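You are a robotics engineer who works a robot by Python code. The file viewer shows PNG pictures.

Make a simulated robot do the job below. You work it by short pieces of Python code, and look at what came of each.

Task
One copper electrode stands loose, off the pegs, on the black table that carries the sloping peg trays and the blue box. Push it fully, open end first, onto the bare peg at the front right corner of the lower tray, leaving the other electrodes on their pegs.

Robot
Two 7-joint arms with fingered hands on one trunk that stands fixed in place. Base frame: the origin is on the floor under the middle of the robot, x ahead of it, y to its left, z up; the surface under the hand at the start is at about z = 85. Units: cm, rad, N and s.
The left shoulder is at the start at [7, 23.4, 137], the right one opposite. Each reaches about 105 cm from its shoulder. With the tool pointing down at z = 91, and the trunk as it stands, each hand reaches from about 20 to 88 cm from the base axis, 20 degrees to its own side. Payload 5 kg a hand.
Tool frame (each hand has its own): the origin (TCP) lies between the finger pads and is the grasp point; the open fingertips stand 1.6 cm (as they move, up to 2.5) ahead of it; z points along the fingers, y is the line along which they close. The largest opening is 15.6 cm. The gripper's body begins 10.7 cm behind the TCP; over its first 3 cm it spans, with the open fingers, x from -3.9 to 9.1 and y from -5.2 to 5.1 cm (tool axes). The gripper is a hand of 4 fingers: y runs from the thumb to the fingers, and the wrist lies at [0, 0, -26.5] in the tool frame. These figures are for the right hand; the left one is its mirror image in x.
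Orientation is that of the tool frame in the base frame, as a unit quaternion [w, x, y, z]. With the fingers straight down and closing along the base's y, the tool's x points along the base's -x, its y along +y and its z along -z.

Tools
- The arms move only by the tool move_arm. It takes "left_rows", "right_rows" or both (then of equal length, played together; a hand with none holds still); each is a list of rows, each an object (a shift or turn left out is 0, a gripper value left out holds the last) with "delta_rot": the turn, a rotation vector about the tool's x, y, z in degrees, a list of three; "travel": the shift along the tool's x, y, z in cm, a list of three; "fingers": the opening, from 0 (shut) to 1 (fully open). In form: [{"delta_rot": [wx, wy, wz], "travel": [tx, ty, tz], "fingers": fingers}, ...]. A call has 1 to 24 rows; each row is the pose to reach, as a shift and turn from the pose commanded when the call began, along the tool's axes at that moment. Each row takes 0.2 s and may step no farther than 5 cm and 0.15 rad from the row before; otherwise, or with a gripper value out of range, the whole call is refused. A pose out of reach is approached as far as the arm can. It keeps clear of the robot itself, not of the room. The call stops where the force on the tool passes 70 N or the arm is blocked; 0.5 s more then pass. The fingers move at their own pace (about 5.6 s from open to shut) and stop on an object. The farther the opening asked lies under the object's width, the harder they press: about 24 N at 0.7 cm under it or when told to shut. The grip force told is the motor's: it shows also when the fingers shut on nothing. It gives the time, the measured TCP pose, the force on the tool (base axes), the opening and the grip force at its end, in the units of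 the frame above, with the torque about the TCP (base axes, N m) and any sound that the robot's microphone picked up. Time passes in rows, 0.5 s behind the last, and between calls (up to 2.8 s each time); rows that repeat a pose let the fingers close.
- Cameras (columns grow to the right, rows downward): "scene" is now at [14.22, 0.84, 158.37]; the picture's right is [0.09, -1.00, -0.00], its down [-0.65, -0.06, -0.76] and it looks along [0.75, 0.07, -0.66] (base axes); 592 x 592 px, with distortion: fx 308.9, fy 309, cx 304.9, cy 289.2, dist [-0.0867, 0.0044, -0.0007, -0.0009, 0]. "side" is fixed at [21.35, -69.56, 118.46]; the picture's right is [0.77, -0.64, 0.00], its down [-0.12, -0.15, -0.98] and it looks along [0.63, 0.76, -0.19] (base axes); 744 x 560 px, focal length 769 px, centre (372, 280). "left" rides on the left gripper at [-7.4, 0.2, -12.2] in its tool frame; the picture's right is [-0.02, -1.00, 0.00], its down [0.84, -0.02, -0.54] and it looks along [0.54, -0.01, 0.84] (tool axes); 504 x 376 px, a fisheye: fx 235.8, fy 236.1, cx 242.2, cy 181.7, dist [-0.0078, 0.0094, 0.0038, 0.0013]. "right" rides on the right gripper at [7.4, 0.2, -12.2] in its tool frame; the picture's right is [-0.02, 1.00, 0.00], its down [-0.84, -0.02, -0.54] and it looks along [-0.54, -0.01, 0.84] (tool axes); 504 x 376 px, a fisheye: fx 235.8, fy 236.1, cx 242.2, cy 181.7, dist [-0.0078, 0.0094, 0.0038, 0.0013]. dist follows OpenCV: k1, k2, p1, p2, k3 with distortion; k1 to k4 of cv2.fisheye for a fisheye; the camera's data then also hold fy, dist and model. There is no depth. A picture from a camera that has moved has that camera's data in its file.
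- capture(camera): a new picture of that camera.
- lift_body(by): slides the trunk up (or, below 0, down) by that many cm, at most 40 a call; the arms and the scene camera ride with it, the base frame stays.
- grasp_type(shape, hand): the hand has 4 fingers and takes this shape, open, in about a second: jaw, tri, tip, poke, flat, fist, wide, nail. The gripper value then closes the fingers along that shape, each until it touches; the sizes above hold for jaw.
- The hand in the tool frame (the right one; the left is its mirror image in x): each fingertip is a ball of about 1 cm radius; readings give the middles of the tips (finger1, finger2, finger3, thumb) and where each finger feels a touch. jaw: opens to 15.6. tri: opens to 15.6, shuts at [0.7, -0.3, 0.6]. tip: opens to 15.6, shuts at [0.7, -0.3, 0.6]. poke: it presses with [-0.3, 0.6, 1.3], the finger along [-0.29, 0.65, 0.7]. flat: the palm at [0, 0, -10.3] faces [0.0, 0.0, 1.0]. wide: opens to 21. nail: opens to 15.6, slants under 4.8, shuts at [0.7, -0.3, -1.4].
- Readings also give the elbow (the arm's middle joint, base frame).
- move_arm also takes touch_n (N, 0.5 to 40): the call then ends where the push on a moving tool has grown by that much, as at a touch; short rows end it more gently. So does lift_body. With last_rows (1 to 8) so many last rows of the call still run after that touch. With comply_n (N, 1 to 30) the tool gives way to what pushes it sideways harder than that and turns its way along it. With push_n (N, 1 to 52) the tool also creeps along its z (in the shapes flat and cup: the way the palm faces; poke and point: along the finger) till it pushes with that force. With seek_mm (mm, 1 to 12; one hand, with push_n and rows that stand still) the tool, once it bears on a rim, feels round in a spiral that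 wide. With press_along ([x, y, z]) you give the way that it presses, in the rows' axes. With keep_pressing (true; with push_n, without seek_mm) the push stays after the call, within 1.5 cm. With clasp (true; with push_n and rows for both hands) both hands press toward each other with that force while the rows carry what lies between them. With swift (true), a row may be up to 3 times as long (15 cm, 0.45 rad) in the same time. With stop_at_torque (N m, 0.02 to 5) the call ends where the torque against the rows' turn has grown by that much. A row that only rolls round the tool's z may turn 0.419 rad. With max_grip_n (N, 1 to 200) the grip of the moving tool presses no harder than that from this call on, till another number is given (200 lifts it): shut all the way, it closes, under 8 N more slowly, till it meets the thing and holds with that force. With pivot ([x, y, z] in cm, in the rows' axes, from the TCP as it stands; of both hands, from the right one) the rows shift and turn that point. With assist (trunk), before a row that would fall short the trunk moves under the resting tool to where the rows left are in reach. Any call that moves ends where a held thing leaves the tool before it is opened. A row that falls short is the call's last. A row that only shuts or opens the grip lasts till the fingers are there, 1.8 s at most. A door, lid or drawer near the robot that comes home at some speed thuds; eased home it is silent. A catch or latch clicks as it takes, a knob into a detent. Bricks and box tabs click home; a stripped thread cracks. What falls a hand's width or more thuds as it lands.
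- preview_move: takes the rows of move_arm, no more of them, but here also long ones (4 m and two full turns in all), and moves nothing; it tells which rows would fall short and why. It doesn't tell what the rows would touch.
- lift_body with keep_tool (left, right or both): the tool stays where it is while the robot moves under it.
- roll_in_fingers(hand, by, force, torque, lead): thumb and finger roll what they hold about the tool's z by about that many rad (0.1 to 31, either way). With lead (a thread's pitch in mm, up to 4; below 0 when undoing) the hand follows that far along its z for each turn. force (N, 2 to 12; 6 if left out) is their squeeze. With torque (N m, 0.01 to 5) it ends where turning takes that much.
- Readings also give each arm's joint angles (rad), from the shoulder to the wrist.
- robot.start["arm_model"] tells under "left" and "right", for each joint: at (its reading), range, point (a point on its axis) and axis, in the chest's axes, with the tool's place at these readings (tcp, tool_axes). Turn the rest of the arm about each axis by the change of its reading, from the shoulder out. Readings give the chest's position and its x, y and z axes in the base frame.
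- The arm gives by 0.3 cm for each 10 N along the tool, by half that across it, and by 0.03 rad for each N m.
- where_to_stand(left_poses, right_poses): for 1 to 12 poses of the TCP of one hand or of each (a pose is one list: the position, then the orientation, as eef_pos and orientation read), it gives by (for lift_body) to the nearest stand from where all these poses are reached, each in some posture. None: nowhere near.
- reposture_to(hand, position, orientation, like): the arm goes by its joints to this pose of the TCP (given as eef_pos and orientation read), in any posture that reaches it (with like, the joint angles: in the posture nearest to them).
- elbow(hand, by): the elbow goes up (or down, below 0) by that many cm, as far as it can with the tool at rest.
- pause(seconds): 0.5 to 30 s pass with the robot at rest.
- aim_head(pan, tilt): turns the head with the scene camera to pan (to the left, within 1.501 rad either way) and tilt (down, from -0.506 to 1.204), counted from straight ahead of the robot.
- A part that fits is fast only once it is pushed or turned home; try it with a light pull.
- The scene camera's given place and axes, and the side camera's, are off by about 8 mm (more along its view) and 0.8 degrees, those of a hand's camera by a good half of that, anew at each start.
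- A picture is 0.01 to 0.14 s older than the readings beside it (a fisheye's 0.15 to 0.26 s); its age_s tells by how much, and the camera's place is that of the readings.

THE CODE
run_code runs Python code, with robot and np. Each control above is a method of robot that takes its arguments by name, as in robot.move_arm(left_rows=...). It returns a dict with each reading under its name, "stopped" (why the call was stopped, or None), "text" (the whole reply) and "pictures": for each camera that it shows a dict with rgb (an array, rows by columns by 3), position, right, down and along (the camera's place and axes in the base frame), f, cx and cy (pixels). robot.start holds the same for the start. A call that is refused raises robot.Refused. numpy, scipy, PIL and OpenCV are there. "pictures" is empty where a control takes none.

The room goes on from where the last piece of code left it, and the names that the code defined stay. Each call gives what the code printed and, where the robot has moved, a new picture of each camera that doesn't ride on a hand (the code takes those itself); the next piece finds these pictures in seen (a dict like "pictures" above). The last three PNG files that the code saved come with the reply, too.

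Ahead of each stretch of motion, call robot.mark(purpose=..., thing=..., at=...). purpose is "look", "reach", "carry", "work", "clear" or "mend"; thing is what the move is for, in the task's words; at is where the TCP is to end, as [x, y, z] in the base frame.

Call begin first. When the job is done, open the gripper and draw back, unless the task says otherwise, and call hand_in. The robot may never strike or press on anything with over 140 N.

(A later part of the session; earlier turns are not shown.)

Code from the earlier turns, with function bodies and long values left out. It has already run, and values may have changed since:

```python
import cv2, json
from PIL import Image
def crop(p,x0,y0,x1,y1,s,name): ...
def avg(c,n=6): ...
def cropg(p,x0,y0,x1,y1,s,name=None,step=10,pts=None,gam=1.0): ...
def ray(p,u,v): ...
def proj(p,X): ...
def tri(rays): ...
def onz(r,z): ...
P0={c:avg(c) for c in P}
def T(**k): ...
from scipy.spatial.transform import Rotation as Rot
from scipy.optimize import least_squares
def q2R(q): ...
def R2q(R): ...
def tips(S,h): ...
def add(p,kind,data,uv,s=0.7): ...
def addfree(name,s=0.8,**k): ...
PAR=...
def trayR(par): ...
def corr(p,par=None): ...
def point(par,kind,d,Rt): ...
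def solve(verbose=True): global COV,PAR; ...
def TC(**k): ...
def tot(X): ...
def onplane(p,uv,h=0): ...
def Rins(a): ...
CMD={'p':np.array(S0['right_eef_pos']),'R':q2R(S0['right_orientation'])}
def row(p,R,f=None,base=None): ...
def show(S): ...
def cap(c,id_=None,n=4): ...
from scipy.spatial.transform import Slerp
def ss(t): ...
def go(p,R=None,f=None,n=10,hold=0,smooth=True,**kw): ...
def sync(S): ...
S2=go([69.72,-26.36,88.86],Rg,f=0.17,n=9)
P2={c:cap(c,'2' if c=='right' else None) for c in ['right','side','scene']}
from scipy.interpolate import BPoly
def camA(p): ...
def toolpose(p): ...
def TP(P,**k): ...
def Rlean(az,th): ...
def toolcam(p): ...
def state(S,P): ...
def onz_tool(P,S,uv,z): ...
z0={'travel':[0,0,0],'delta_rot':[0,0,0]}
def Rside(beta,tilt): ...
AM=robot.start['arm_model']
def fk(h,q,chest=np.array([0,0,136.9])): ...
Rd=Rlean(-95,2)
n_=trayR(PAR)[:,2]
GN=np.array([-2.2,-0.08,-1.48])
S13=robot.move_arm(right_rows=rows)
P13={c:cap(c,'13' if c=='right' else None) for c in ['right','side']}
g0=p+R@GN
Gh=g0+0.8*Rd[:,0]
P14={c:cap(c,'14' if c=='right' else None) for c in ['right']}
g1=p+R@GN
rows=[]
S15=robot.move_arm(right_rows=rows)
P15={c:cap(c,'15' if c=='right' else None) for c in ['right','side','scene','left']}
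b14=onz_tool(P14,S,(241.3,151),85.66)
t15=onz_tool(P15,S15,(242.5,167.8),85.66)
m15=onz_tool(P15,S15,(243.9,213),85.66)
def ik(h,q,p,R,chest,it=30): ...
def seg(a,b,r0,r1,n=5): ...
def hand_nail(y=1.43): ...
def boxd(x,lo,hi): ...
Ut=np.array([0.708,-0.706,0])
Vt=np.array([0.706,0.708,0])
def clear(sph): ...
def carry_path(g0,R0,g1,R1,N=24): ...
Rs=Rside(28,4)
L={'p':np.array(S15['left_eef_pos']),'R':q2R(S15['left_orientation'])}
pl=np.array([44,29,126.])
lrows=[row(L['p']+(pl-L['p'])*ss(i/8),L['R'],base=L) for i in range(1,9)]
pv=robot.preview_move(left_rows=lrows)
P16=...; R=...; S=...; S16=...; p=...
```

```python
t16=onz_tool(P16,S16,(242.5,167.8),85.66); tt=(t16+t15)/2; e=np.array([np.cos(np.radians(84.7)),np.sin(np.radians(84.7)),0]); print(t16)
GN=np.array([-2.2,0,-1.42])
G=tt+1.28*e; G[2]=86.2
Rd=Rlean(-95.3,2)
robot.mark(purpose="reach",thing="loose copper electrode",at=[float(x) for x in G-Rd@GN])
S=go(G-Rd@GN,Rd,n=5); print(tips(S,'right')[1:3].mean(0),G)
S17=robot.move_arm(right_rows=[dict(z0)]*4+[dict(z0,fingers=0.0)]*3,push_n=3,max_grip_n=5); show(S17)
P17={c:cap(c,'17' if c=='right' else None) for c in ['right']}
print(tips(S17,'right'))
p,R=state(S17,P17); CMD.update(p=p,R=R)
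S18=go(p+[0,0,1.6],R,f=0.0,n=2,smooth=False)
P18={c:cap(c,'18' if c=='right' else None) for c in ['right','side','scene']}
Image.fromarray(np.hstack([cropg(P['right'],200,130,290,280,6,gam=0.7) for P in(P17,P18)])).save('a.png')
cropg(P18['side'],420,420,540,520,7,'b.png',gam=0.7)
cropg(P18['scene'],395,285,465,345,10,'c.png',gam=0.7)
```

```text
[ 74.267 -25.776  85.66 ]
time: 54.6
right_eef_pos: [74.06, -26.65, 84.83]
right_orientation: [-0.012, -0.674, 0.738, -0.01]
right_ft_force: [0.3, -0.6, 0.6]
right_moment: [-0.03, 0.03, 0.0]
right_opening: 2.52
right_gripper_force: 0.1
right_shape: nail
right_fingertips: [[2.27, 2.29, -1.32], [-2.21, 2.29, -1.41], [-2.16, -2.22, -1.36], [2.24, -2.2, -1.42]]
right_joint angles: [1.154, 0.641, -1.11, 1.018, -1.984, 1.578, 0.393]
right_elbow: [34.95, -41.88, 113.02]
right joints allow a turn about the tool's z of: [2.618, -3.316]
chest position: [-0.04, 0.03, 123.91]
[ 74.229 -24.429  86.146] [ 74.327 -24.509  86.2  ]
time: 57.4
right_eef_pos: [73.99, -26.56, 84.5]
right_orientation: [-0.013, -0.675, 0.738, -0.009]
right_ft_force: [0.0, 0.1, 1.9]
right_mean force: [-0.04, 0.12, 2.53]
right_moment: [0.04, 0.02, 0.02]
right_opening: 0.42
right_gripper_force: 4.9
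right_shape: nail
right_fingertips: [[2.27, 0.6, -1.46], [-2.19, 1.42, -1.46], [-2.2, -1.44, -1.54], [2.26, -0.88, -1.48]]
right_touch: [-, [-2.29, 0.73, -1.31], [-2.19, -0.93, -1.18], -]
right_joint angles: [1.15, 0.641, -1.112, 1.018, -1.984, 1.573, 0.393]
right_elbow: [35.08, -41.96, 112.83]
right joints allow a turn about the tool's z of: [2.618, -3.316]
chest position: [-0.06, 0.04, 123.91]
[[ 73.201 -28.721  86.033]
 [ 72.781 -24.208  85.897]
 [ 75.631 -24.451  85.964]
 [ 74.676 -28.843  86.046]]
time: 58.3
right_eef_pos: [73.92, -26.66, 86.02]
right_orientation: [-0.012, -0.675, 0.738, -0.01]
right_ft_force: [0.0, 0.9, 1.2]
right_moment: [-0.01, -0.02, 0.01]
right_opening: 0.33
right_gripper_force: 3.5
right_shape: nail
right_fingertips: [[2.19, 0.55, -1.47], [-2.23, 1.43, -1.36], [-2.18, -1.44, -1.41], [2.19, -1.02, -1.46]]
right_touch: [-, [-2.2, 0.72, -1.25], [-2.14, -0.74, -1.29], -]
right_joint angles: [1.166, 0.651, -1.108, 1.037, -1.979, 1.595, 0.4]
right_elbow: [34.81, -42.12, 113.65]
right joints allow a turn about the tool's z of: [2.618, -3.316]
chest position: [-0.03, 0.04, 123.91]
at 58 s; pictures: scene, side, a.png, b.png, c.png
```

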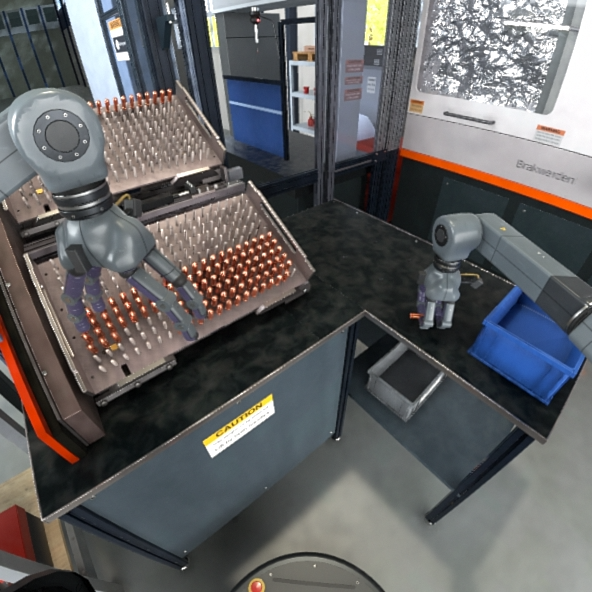

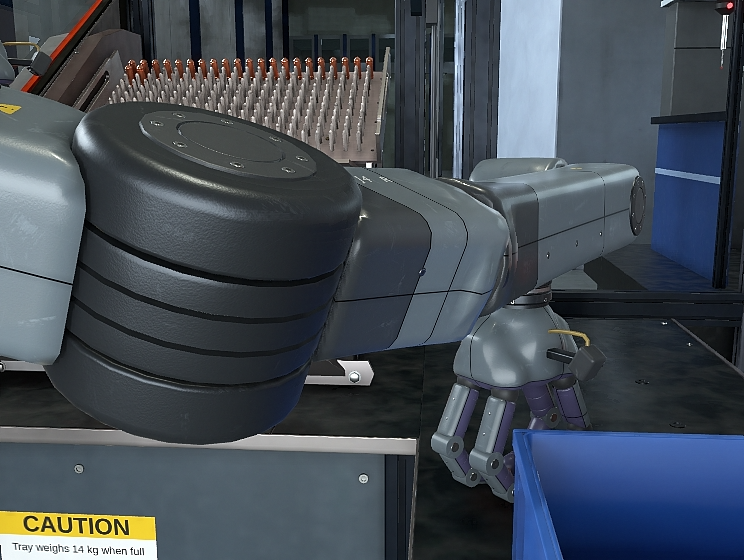

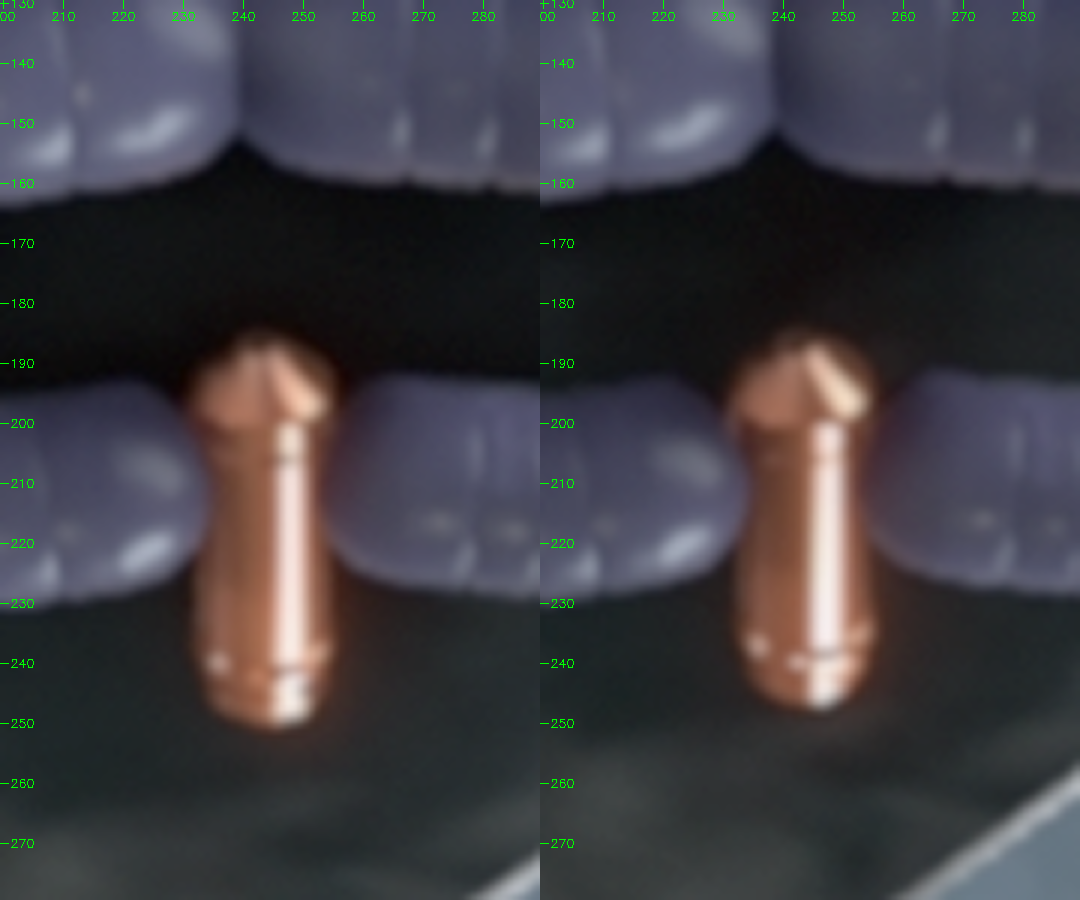

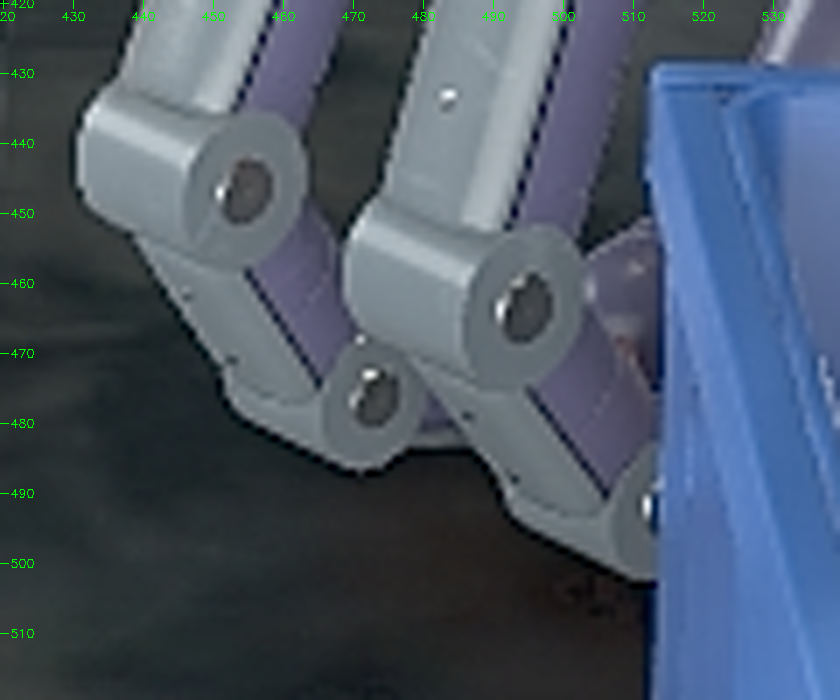

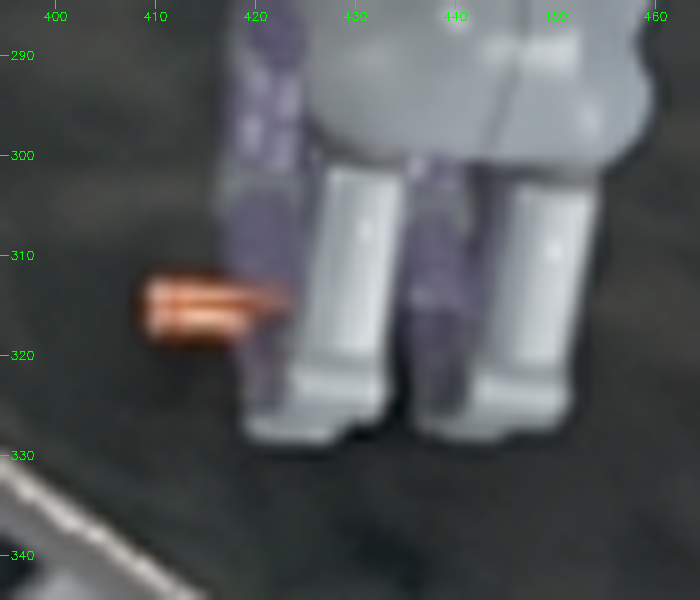

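```python
p,R=state(S18,P18); CMD.update(p=p,R=R)
Rs=Rside(28,9)
path=carry_path(p+R@GN,R,PAR['O']+9.0*n_,Rs,24)
for x in path[:5]+path[-3:]: print({k:float(v) for k,v in clear([(x[0]+x[1]@y,r) for y,r in hand_nail()]).items()})
rows=[row(*x,0.0) for x in path]
pv=robot.preview_move(right_rows=rows); print(pv['text'])
if 'every row is in reach' in pv['text']:
    robot.mark(purpose="carry",thing="copper electrode to the bare peg",at=[float(x) for x in path[-1][0]])
    S19=robot.move_arm(right_rows=rows); show(S19)
    P19={c:cap(c,'19' if c=='right' else None) for c in ['right','side','scene']}
    Rt=trayR(PAR)
    pts=[point(PAR,'apex',(i,j),Rt) for i in range(4) for j in range(6) if (i,j)!=(0,0)]+[point(PAR,'peg',(0,0),Rt),PAR['O']]
    cropg(P19['right'],160,150,380,345,5,'a.png',pts=proj(corr(P19['right']),pts))
    cropg(P19['side'],280,235,380,350,9,'b.png',pts=proj(corr(P19['side']),tips(S19,'right')))
    cropg(P19['scene'],255,220,335,300,11,'c.png',pts=proj(corr(P19['scene']),pts))
    print(tot(tips(S19,'right')[1:3].mean(0)))
```

```text
{'wall': 26.9, 'els': 33.3, 'plate': 28.7, 'table': 2.1, 'box': 5.3}
{'wall': 26.7, 'els': 33.0, 'plate': 28.5, 'table': 3.0, 'box': 5.8}
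{'wall': 26.3, 'els': 32.5, 'plate': 28.3, 'table': 4.0, 'box': 6.0}
{'wall': 25.8, 'els': 32.0, 'plate': 27.9, 'table': 5.1, 'box': 6.4}
{'wall': 25.2, 'els': 31.2, 'plate': 27.4, 'table': 6.3, 'box': 7.0}
{'wall': 3.1, 'els': 4.2, 'plate': 7.4, 'table': 10.7, 'box': 36.4}
{'wall': 2.9, 'els': 3.7, 'plate': 7.1, 'table': 9.3, 'box': 36.7}
{'wall': 2.6, 'els': 3.4, 'plate': 6.8, 'table': 8.2, 'box': 36.8}
every row is in reach
right fingertips at the last pose, as now bent (base frame): [[78.2, 6.3, 103.8], [78.9, 7.3, 99.5], [79.5, 9.9, 100.8], [78.5, 7.7, 104.5]]
time: 63.6
right_eef_pos: [80.08, 7.32, 102.19]
right_orientation: [-0.065, 0.629, -0.239, 0.737]
right_ft_force: [-0.5, -0.1, -0.4]
right_moment: [0.02, 0.03, 0.0]
right_opening: 0.35
right_gripper_force: 2.7
right_shape: nail
right_fingertips: [[2.12, 0.67, -1.35], [-2.23, 1.43, -1.36], [-2.18, -1.44, -1.41], [2.19, -1.02, -1.46]]
right_touch: [-, [-2.25, 0.75, -1.39], [-2.25, -0.76, -1.28], -]
right_joint angles: [1.731, -0.161, -2.225, 1.271, -2.831, 1.59, 1.031]
right_elbow: [41.1, -15.08, 127.22]
right joints allow a turn about the tool's z of: [1.92, -1.745]
chest position: [-0.04, 0.04, 123.93]
[0.111 0.007 9.007]
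at 64 s; pictures: scene, side, a.png, b.png, c.png
```

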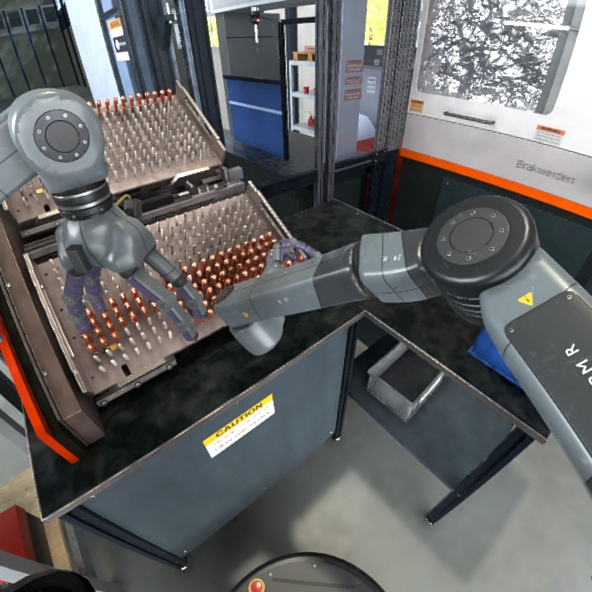

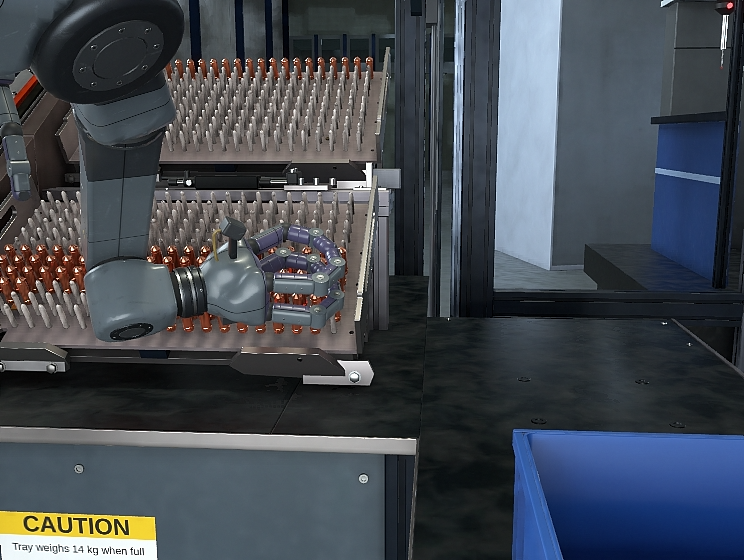

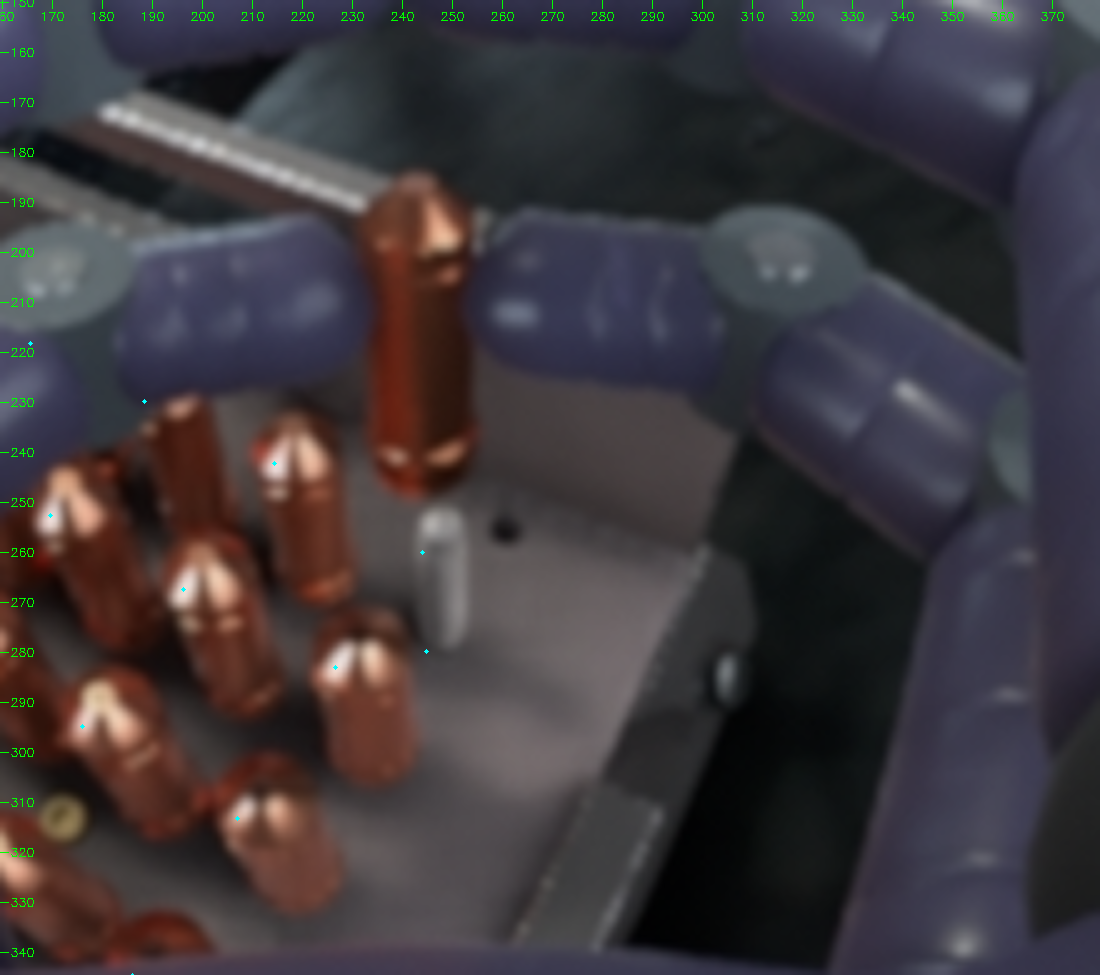

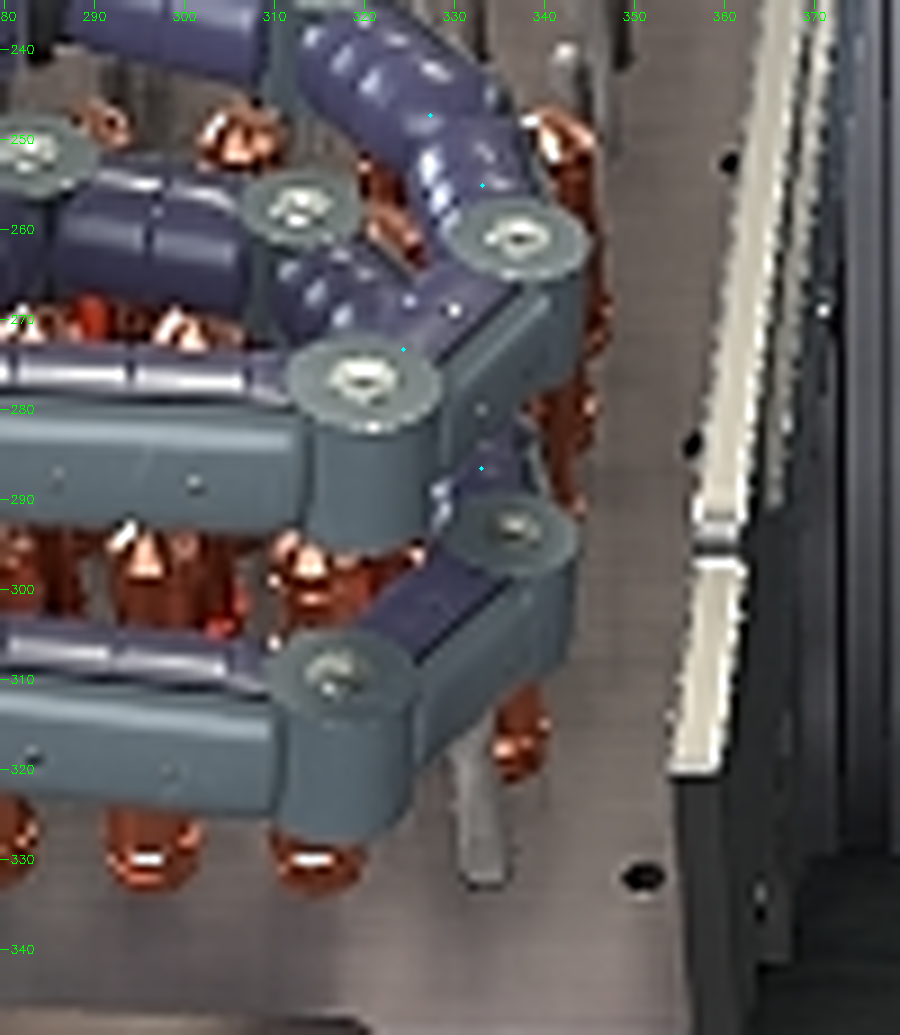

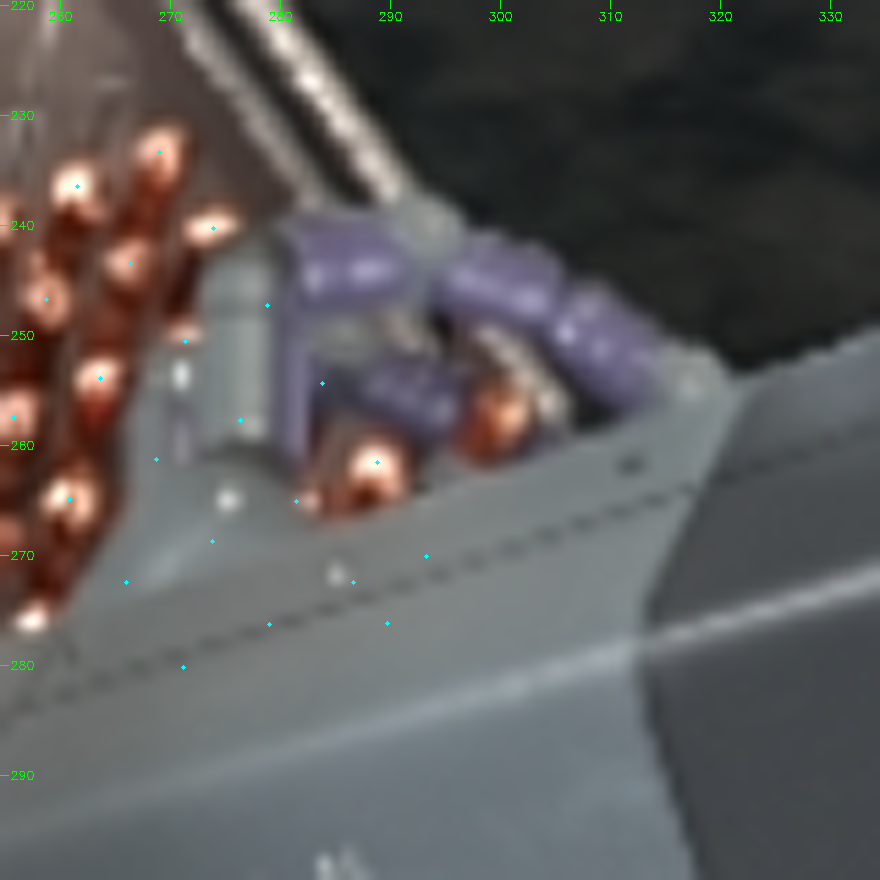

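```python
P19['right']=cap('right','19',12)
PROF=[(0,.66),(0.05,.69),(0.5,.69),(0.55,.73),(0.72,.73),(0.8,.675),(3.9,.675),(4.37,.16)]
PEG=[(0,.34),(3.6,.34),(3.78,.29),(3.9,.17),(3.95,0.0)]
def sil(cam,base,ax,prof):
    ax=ax/np.linalg.norm(ax); a=np.cross(ax,[0.3,1,0.1]); a/=np.linalg.norm(a); b=np.cross(ax,a); th=np.linspace(0,2*np.pi,36,endpoint=False)
    rings=[proj(cam,base+h*ax+r*(np.outer(np.cos(th),a)+np.outer(np.sin(th),b))) for h,r in prof]
    return [np.vstack(rings[i:i+2]) for i in range(len(rings)-1)]
def mask(polys,box,s):
    x0,y0,x1,y1=box; m=np.zeros(((y1-y0)*s,(x1-x0)*s),np.uint8)
    for P_ in polys:
        q=np.round(((P_-[x0,y0]+0.5)*s-0.5)*16).astype(np.int32); cv2.fillConvexPoly(m,cv2.convexHull(q),255,cv2.LINE_8,4)
    return m
def overlay(p,box,s,sils,name=None,gam=0.7):
    im=cropg(p,*box,s,gam=gam)
    for so in sils:
        cs,_=cv2.findContours(mask(so,box,s),cv2.RETR_EXTERNAL,cv2.CHAIN_APPROX_NONE); cv2.drawContours(im,cs,-1,(0,255,255),1)
    if name: Image.fromarray(im).save(name)
    return im
cropg(P19['right'],185,222,275,315,12,'a.png',gam=0.7,step=5)
Z=np.array([0,0,1.]); Rt=trayR(PAR)
a=overlay(P0['side'],(485,470,515,532),14,[sil(corr(P0['side']),PAR['el'],Z,PROF)])
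b=overlay(P0['side'],(300,278,345,340),14,[sil(corr(P0['side']),PAR['O'],n_,PEG),sil(corr(P0['side']),point(PAR,'foot',(1,0),Rt),n_,PROF)])
Image.fromarray(np.hstack([a,b])).save('b.png')
p,R=state(S2,P2); tc=toolcam(P2['right'])
a=overlay(P2['right'],(220,85,265,160),11,[sil(tc,R.T@(PAR['el']-p),R.T@Z,PROF)])
p,R=state(S17,P17)
b=overlay(P17['right'],(220,180,265,255),11,[sil(tc,R.T@(tt+4.37*e-p),R.T@-e,PROF)])
print(R.T@(tt+4.37*e-p),R.T@-e)
Image.fromarray(np.hstack([a,b])).save('c.png')
```

```text
[-5.202 -0.144 -1.274] [0.999 0.002 0.032]
at 64 s; pictures: a.png, b.png, c.png
```

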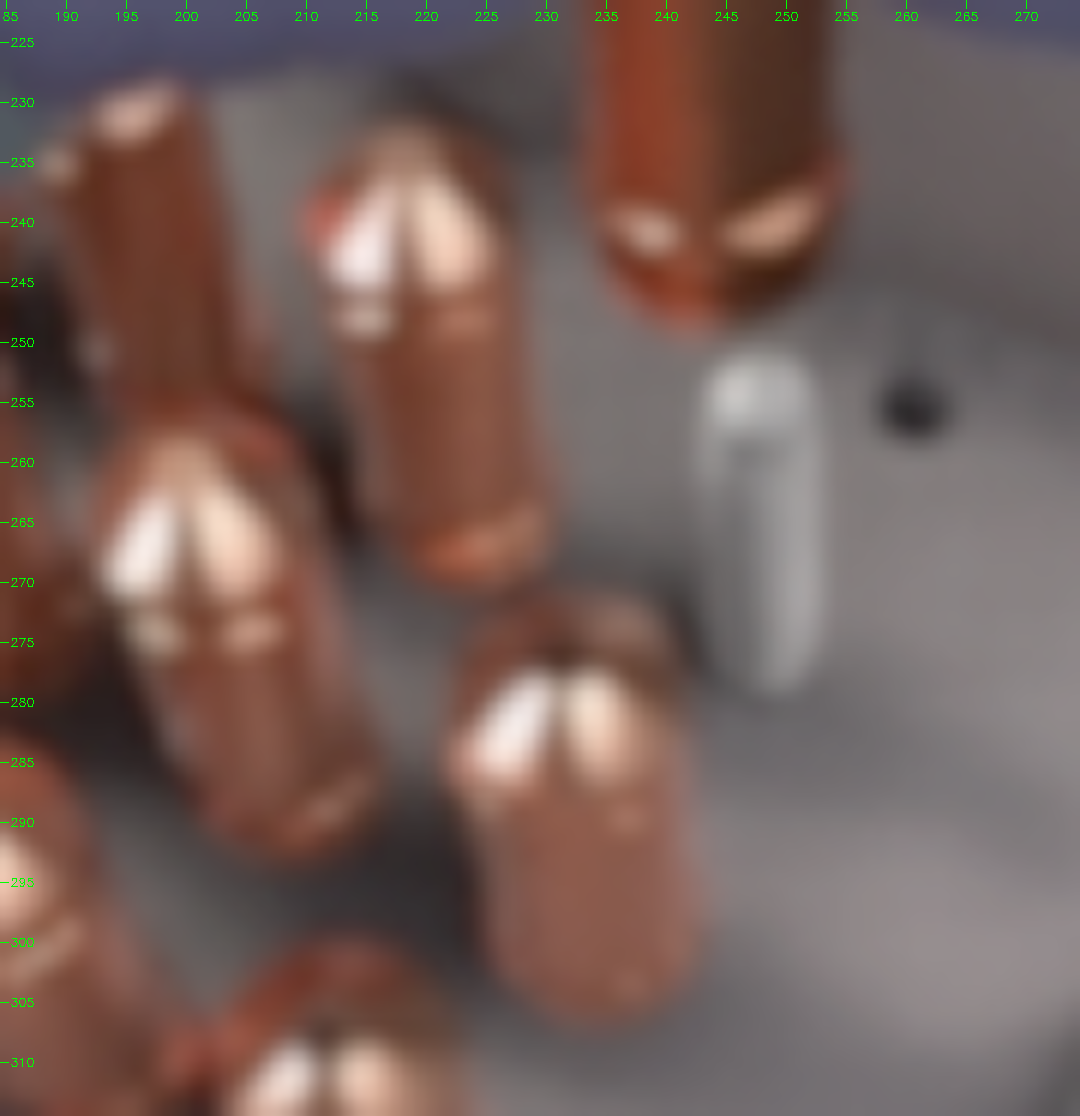

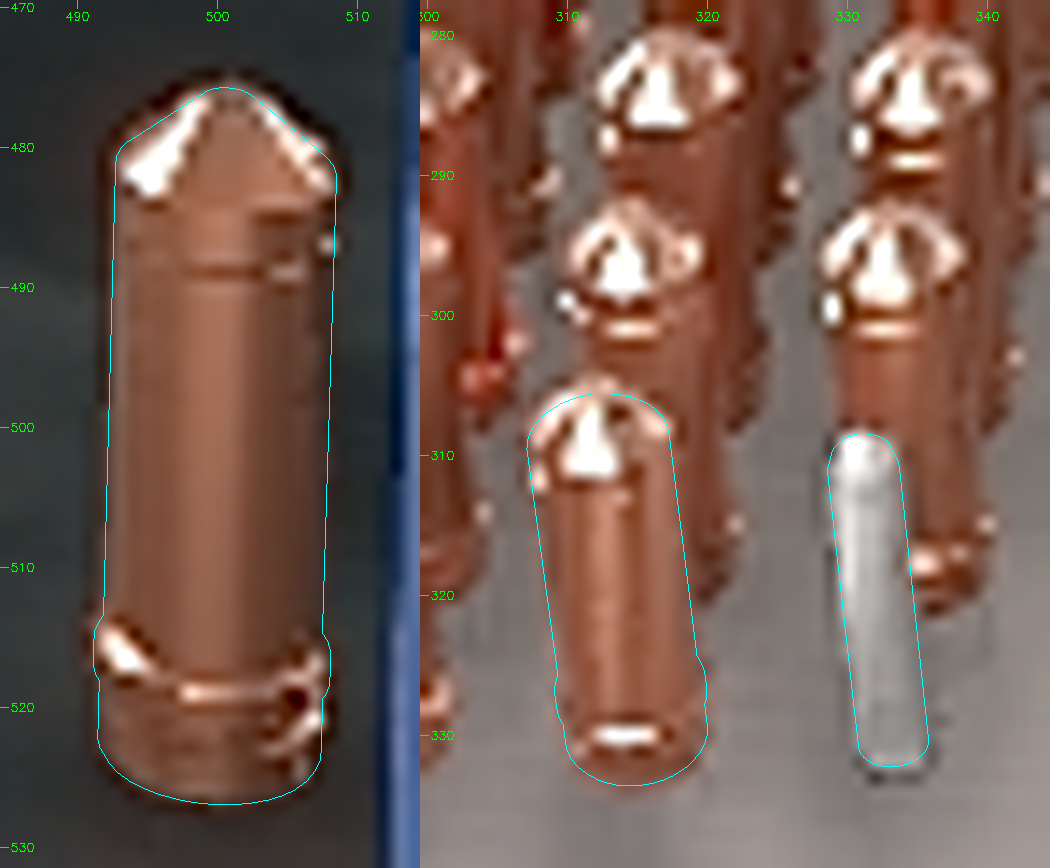

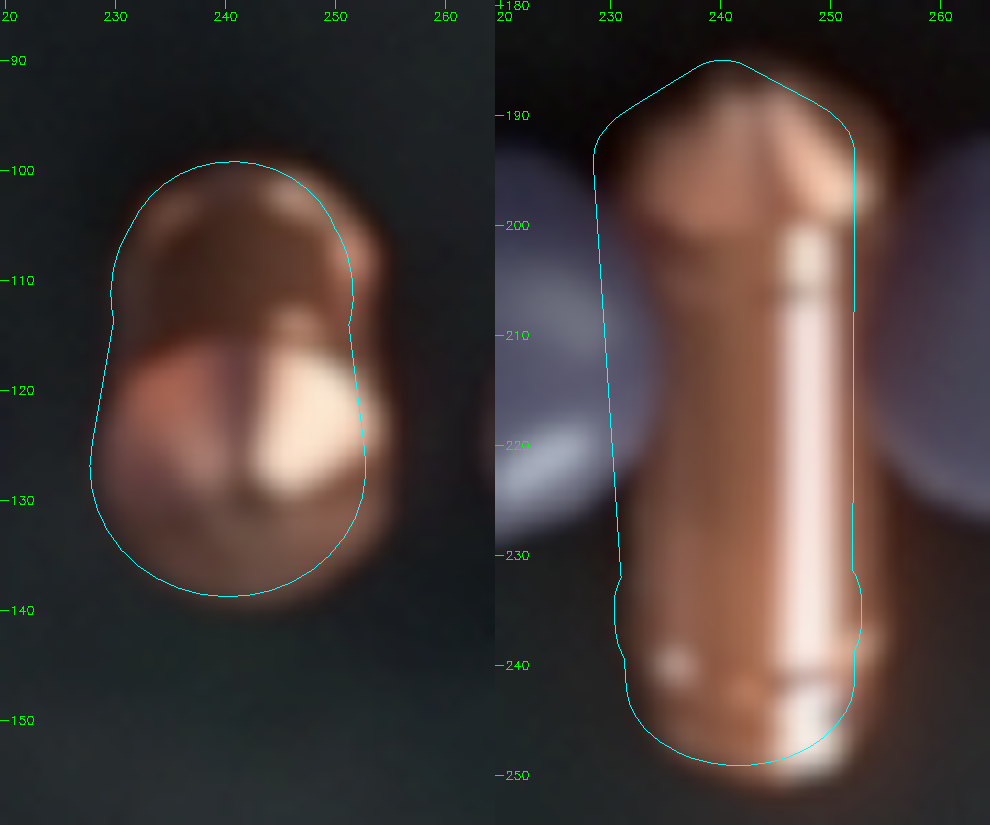

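```python
def ext(so):
    P_=np.vstack(so); return P_[:,0].min(),P_[:,0].max(),P_[:,1].min(),P_[:,1].max()
def fit_tray(S,P,apex,low,peg,rs=0.01):
    p,R=state(S,P); Rt0=R.T@trayR(PAR); O0=R.T@(PAR['O']-p)
    def mk(x): return O0+Rt0@x[:3],Rt0@Rot.from_rotvec(x[3:6]).as_matrix()
    def res(x):
        O,Rr=mk(x); r=[]
        f=lambda g,h:O+Rr@[-g[0]*2.5,g[1]*2.5,h]
        for g,uv in apex.items(): r+=list((proj(tc,f(g,4.37+x[6]))[0]-uv)/0.5)
        for g,v in low.items(): r.append((ext(sil(tc,f(g,x[6]),Rr[:,2],PROF))[3]+0.3-v)/0.6)
        if 'tx' in peg: r.append((proj(tc,f((0,0),3.6))[0,0]-peg['tx'])/0.3)
        if 'bx' in peg: r.append((proj(tc,f((0,0),0))[0,0]-peg['bx'])/0.5)
        ex=ext(sil(tc,O,Rr[:,2],PEG))
        if 'ty' in peg: r.append((ex[2]-peg['ty'])/0.8)
        if 'by' in peg: r.append((ex[3]-peg['by'])/0.6)
        return np.r_[r,x[3:6]/rs,(x[6]-0.05)/0.08]
    s=least_squares(res,np.zeros(7)); sd=np.sqrt(np.diag(np.linalg.inv(s.jac.T@s.jac)))
    print('d(u,v,h)',s.x[:3],sd[:3],'rot',np.degrees(s.x[3:6]),'lift',s.x[6],'res',s.fun.round(1))
    return (*mk(s.x),s.x)
ap19={(0,1):(218.2,234.6),(1,1):(199.6,259.8),(1,0):(231.2,276.3),(2,0):(211.4,307.3),(2,1):(179.3,288),(1,2):(172.3,245.6)}
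lo19={(0,1):270.7,(1,0):307,(1,1):293.3,(2,0):332.3,(2,1):317.3}
Ot,Rtt,x19=fit_tray(S19,P19,ap19,lo19,dict(tx=247.7,bx=248.7,ty=250.8,by=279.5))
print('peg foot in tool',Ot,'axis',Rtt[:,2],'tip',Ot+3.95*Rtt[:,2])
# held electrode: grip point on axis (x=-2.2), y, z; g; pitch
def held(y,z,g,pit,yaw=0):
    ax=np.array([np.cos(np.radians(pit)),np.radians(yaw),-np.sin(np.radians(pit))]); return np.array([-2.2,y,z])-g*ax,ax
for a_ in [(0,-1.18,3.04,-1.8),(0,-1.13,3.05,0),(0,-1.13,3.05,2),(0,-1.13,3.05,4),(0,-1.05,3.1,2)]: print(a_,np.round(ext(sil(tc,*held(*a_),PROF)),1),held(*a_)[0])
H19=held(-0.02,-1.13,3.05,1.0)
sl_=[sil(tc,Ot,Rtt[:,2],PEG),sil(tc,*H19,PROF)]+[sil(tc,Ot+Rtt@[-2.5*i,2.5*j,x19[6]],Rtt[:,2],PROF) for i,j in ap19]
overlay(P19['right'],(160,178,275,340),7,sl_,'a.png')
Image.fromarray(np.hstack([overlay(P['right'],(225,180,262,255),11,[sil(tc,*held(*a_),PROF)]) for P,a_ in((P17,(0,-1.18,3.04,-1.8)),(P18,(-0.02,-1.13,3.05,2)),(P19,(-0.02,-1.13,3.05,1)))])).save('b.png')
p,R=state(S19,P19); hb,ha=H19
overlay(P19['scene'],(280,240,320,275),22,[sil(corr(P19['scene']),p+R@hb,R@ha,PROF),sil(corr(P19['scene']),point(PAR,'foot',(0,1),Rt),n_,PROF)],'c.png')
```

```text
d(u,v,h) [ 0.158 -0.279  0.473] [0.032 0.032 0.083] rot [-0.175  0.774  0.104] lift 0.12750257224637523 res [-0.   1.2 -0.   1.4 -0.4 -0.5 -0.5 -0.8 -0.9  0.8 -0.3  0.3 -0.6 -0.6
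 -0.4  0.  -0.5  1.8 -0.9 -0.9 -0.5 -0.3  1.4  0.2  1. ]
peg foot in tool [-10.718   0.279  -0.282] axis [ 0.99   0.002 -0.143] tip [-6.808  0.287 -0.847]
(0, -1.18, 3.04, -1.8) [230.8 255.  185.5 249.4] [-5.238  0.    -1.275]
(0, -1.13, 3.05, 0) [230.9 255.  185.5 248.1] [-5.25  0.   -1.13]
(0, -1.13, 3.05, 2) [230.9 254.9 185.9 247.1] [-5.248  0.    -1.024]
(0, -1.13, 3.05, 4) [230.9 254.8 186.3 246. ] [-5.243  0.    -0.917]
(0, -1.05, 3.1, 2) [231.  254.8 185.8 246.7] [-5.298  0.    -0.942]
at 64 s; pictures: a.png, b.png, c.png
```

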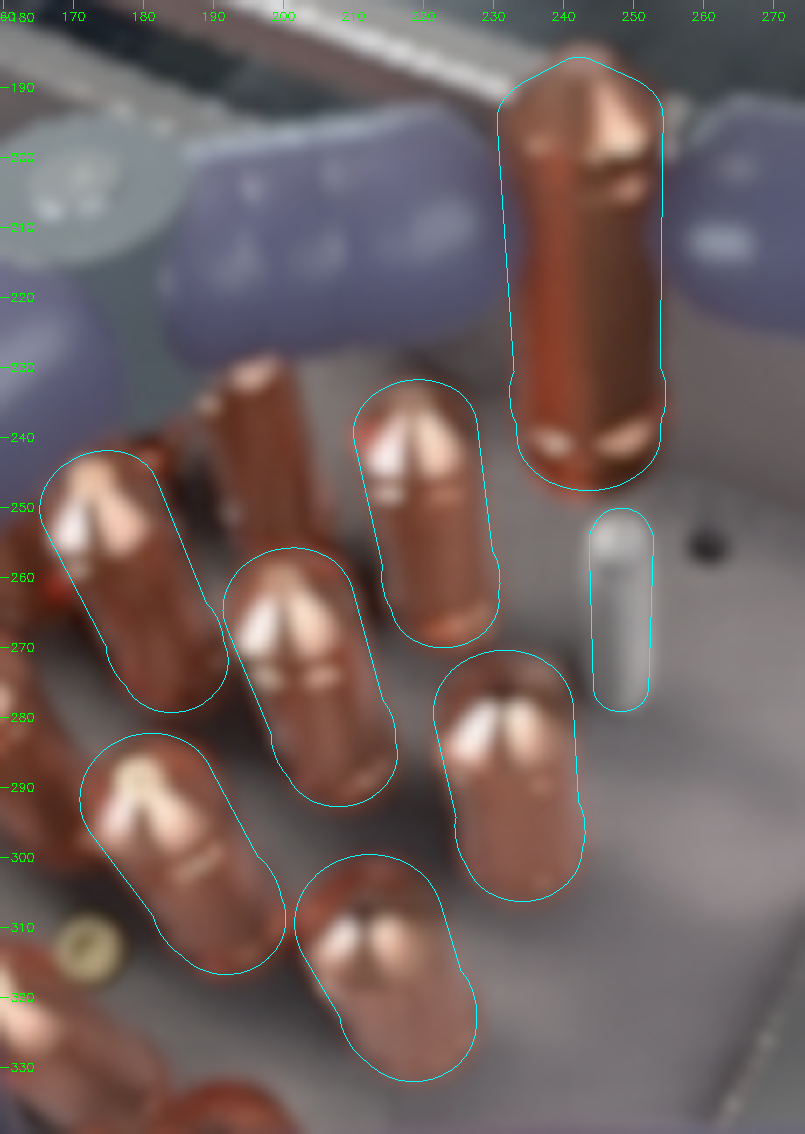

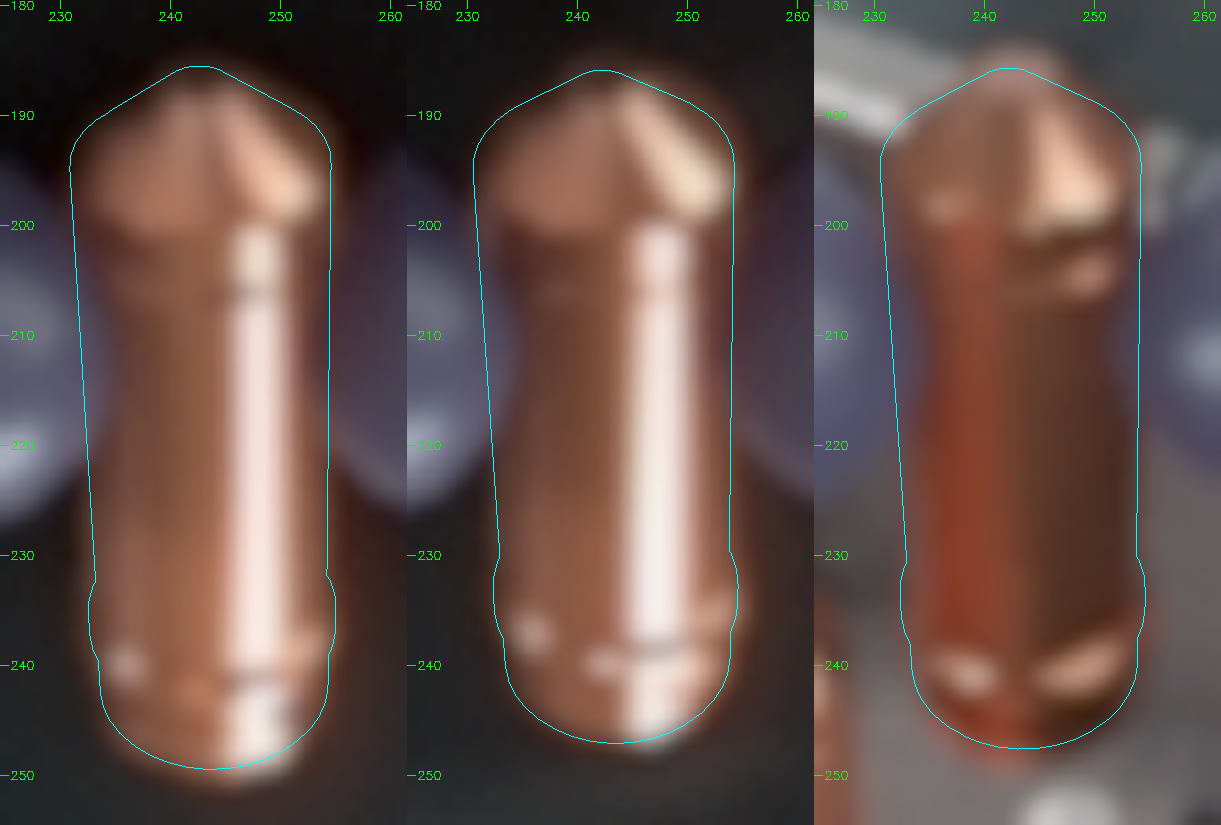

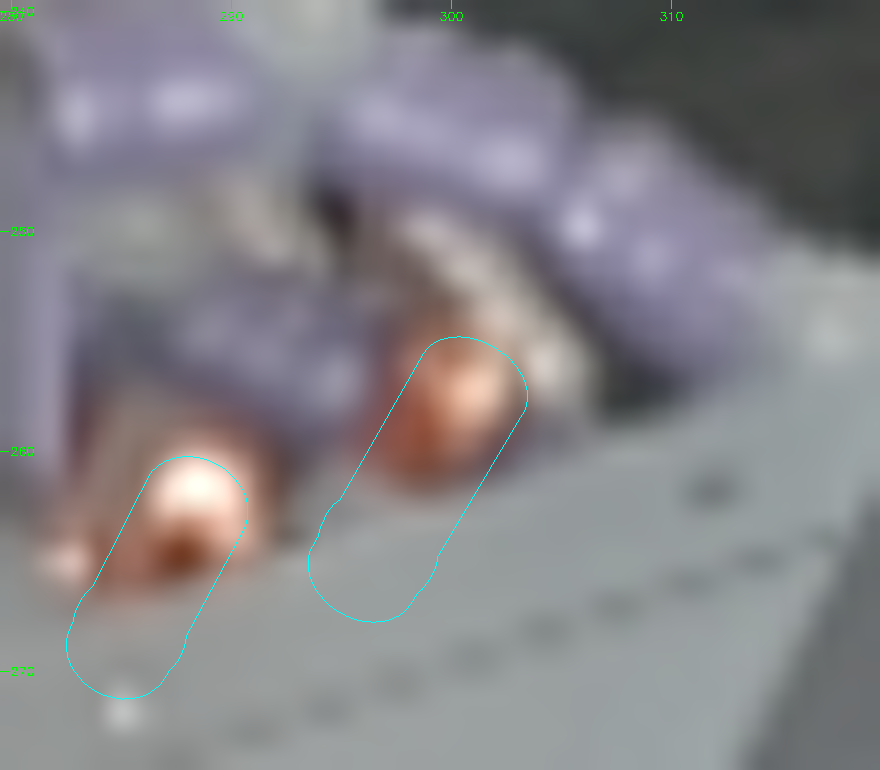

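```python
HBot=np.array([-5.27,-0.02,-1.17])
def align_rows(Ot,Rtt,gap,tilt,n):
    ax_new=np.array([np.cos(np.radians(tilt)),0,-np.sin(np.radians(tilt))]); ax=Rtt[:,2]
    rv=np.cross(ax_new,ax); rv=rv/np.linalg.norm(rv)*np.arcsin(np.linalg.norm(rv))
    goal=Ot+(3.95+gap)*ax; rows=[]
    for i in range(1,n+1):
        t=ss(i/n); dR=Rot.from_rotvec(rv*t).as_matrix(); tv=HBot+(goal-HBot)*t-dR@HBot
        rows.append({'travel':[float(x) for x in tv],'delta_rot':[float(x) for x in np.degrees(rv*t)],'fingers':0.0})
    return rows
rows=align_rows(Ot,Rtt,0.4,3.0,6); print(rows[-1])
p,R=state(S19,P19)
pv=robot.preview_move(right_rows=rows); print(pv['text'])
robot.mark(purpose="carry",thing="copper electrode onto the bare peg",at=[float(x) for x in p+R@rows[-1]['travel']])
S20=robot.move_arm(right_rows=rows); show(S20)
P20={c:cap(c,'20' if c=='right' else None,10) for c in ['right','side','scene']}
def world_tray(S,P,Ot,Rtt): p,R=state(S,P); return p+R@Ot,R@Rtt
def in_tool(S,P,W): p,R=state(S,P); return R.T@(W[0]-p),R.T@W[1]
W19=world_tray(S19,P19,Ot,Rtt)
def view(S,P,O,Rr,name,heldp=None,box=(160,178,285,340),s=7):
    sl_=[sil(tc,O,Rr[:,2],PEG)]+[sil(tc,O+Rr@[-2.5*i,2.5*j,0.12],Rr[:,2],PROF) for i,j in ap19]
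    if heldp: sl_.append(sil(tc,*heldp,PROF))
    overlay(P['right'],box,s,sl_,name)
O20,R20=in_tool(S20,P20,W19); print(O20+3.95*R20[:,2],R20[:,2])
view(S20,P20,O20,R20,'a.png',(HBot,np.array([1,0,0.])))
cropg(P20['right'],160,205,275,325,9,'b.png',gam=0.7,step=5)
cropg(P20['side'],280,245,380,360,9,'c.png',pts=proj(corr(P20['side']),tips(S20,'right')))
```

```text
{'travel': [-1.0580020437093456, 0.31875581872286635, -0.21834011538566933], 'delta_rot': [0.006183414125084054, 5.22237040124146, 0.11798657011755817], 'fingers': 0.0}
every row is in reach
right fingertips at the last pose, as now bent (base frame): [[77.9, 6.5, 102.5], [79.0, 7.5, 98.3], [79.7, 10.1, 99.6], [78.3, 8.0, 103.3]]
time: 65.2
right_eef_pos: [79.93, 7.57, 101.13]
right_orientation: [-0.052, 0.594, -0.244, 0.765]
right_ft_force: [0.1, -0.7, -0.8]
right_moment: [0.0, -0.02, 0.01]
right_opening: 0.35
right_gripper_force: 3.3
right_shape: nail
right_fingertips: [[2.12, 0.67, -1.35], [-2.23, 1.43, -1.36], [-2.18, -1.44, -1.41], [2.19, -1.02, -1.46]]
right_touch: [-, [-2.22, 0.75, -1.29], [-2.2, -0.63, -1.31], -]
right_joint angles: [1.667, -0.239, -2.278, 1.159, -2.861, 1.648, 1.063]
right_elbow: [40.33, -12.55, 124.95]
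right joints allow a turn about the tool's z of: [1.92, -1.396]
chest position: [0.07, 0.03, 123.85]
[-5.701  0.044 -1.056] [ 0.999  0.002 -0.051]
at 65 s; pictures: scene, side, a.png, b.png, c.png
```

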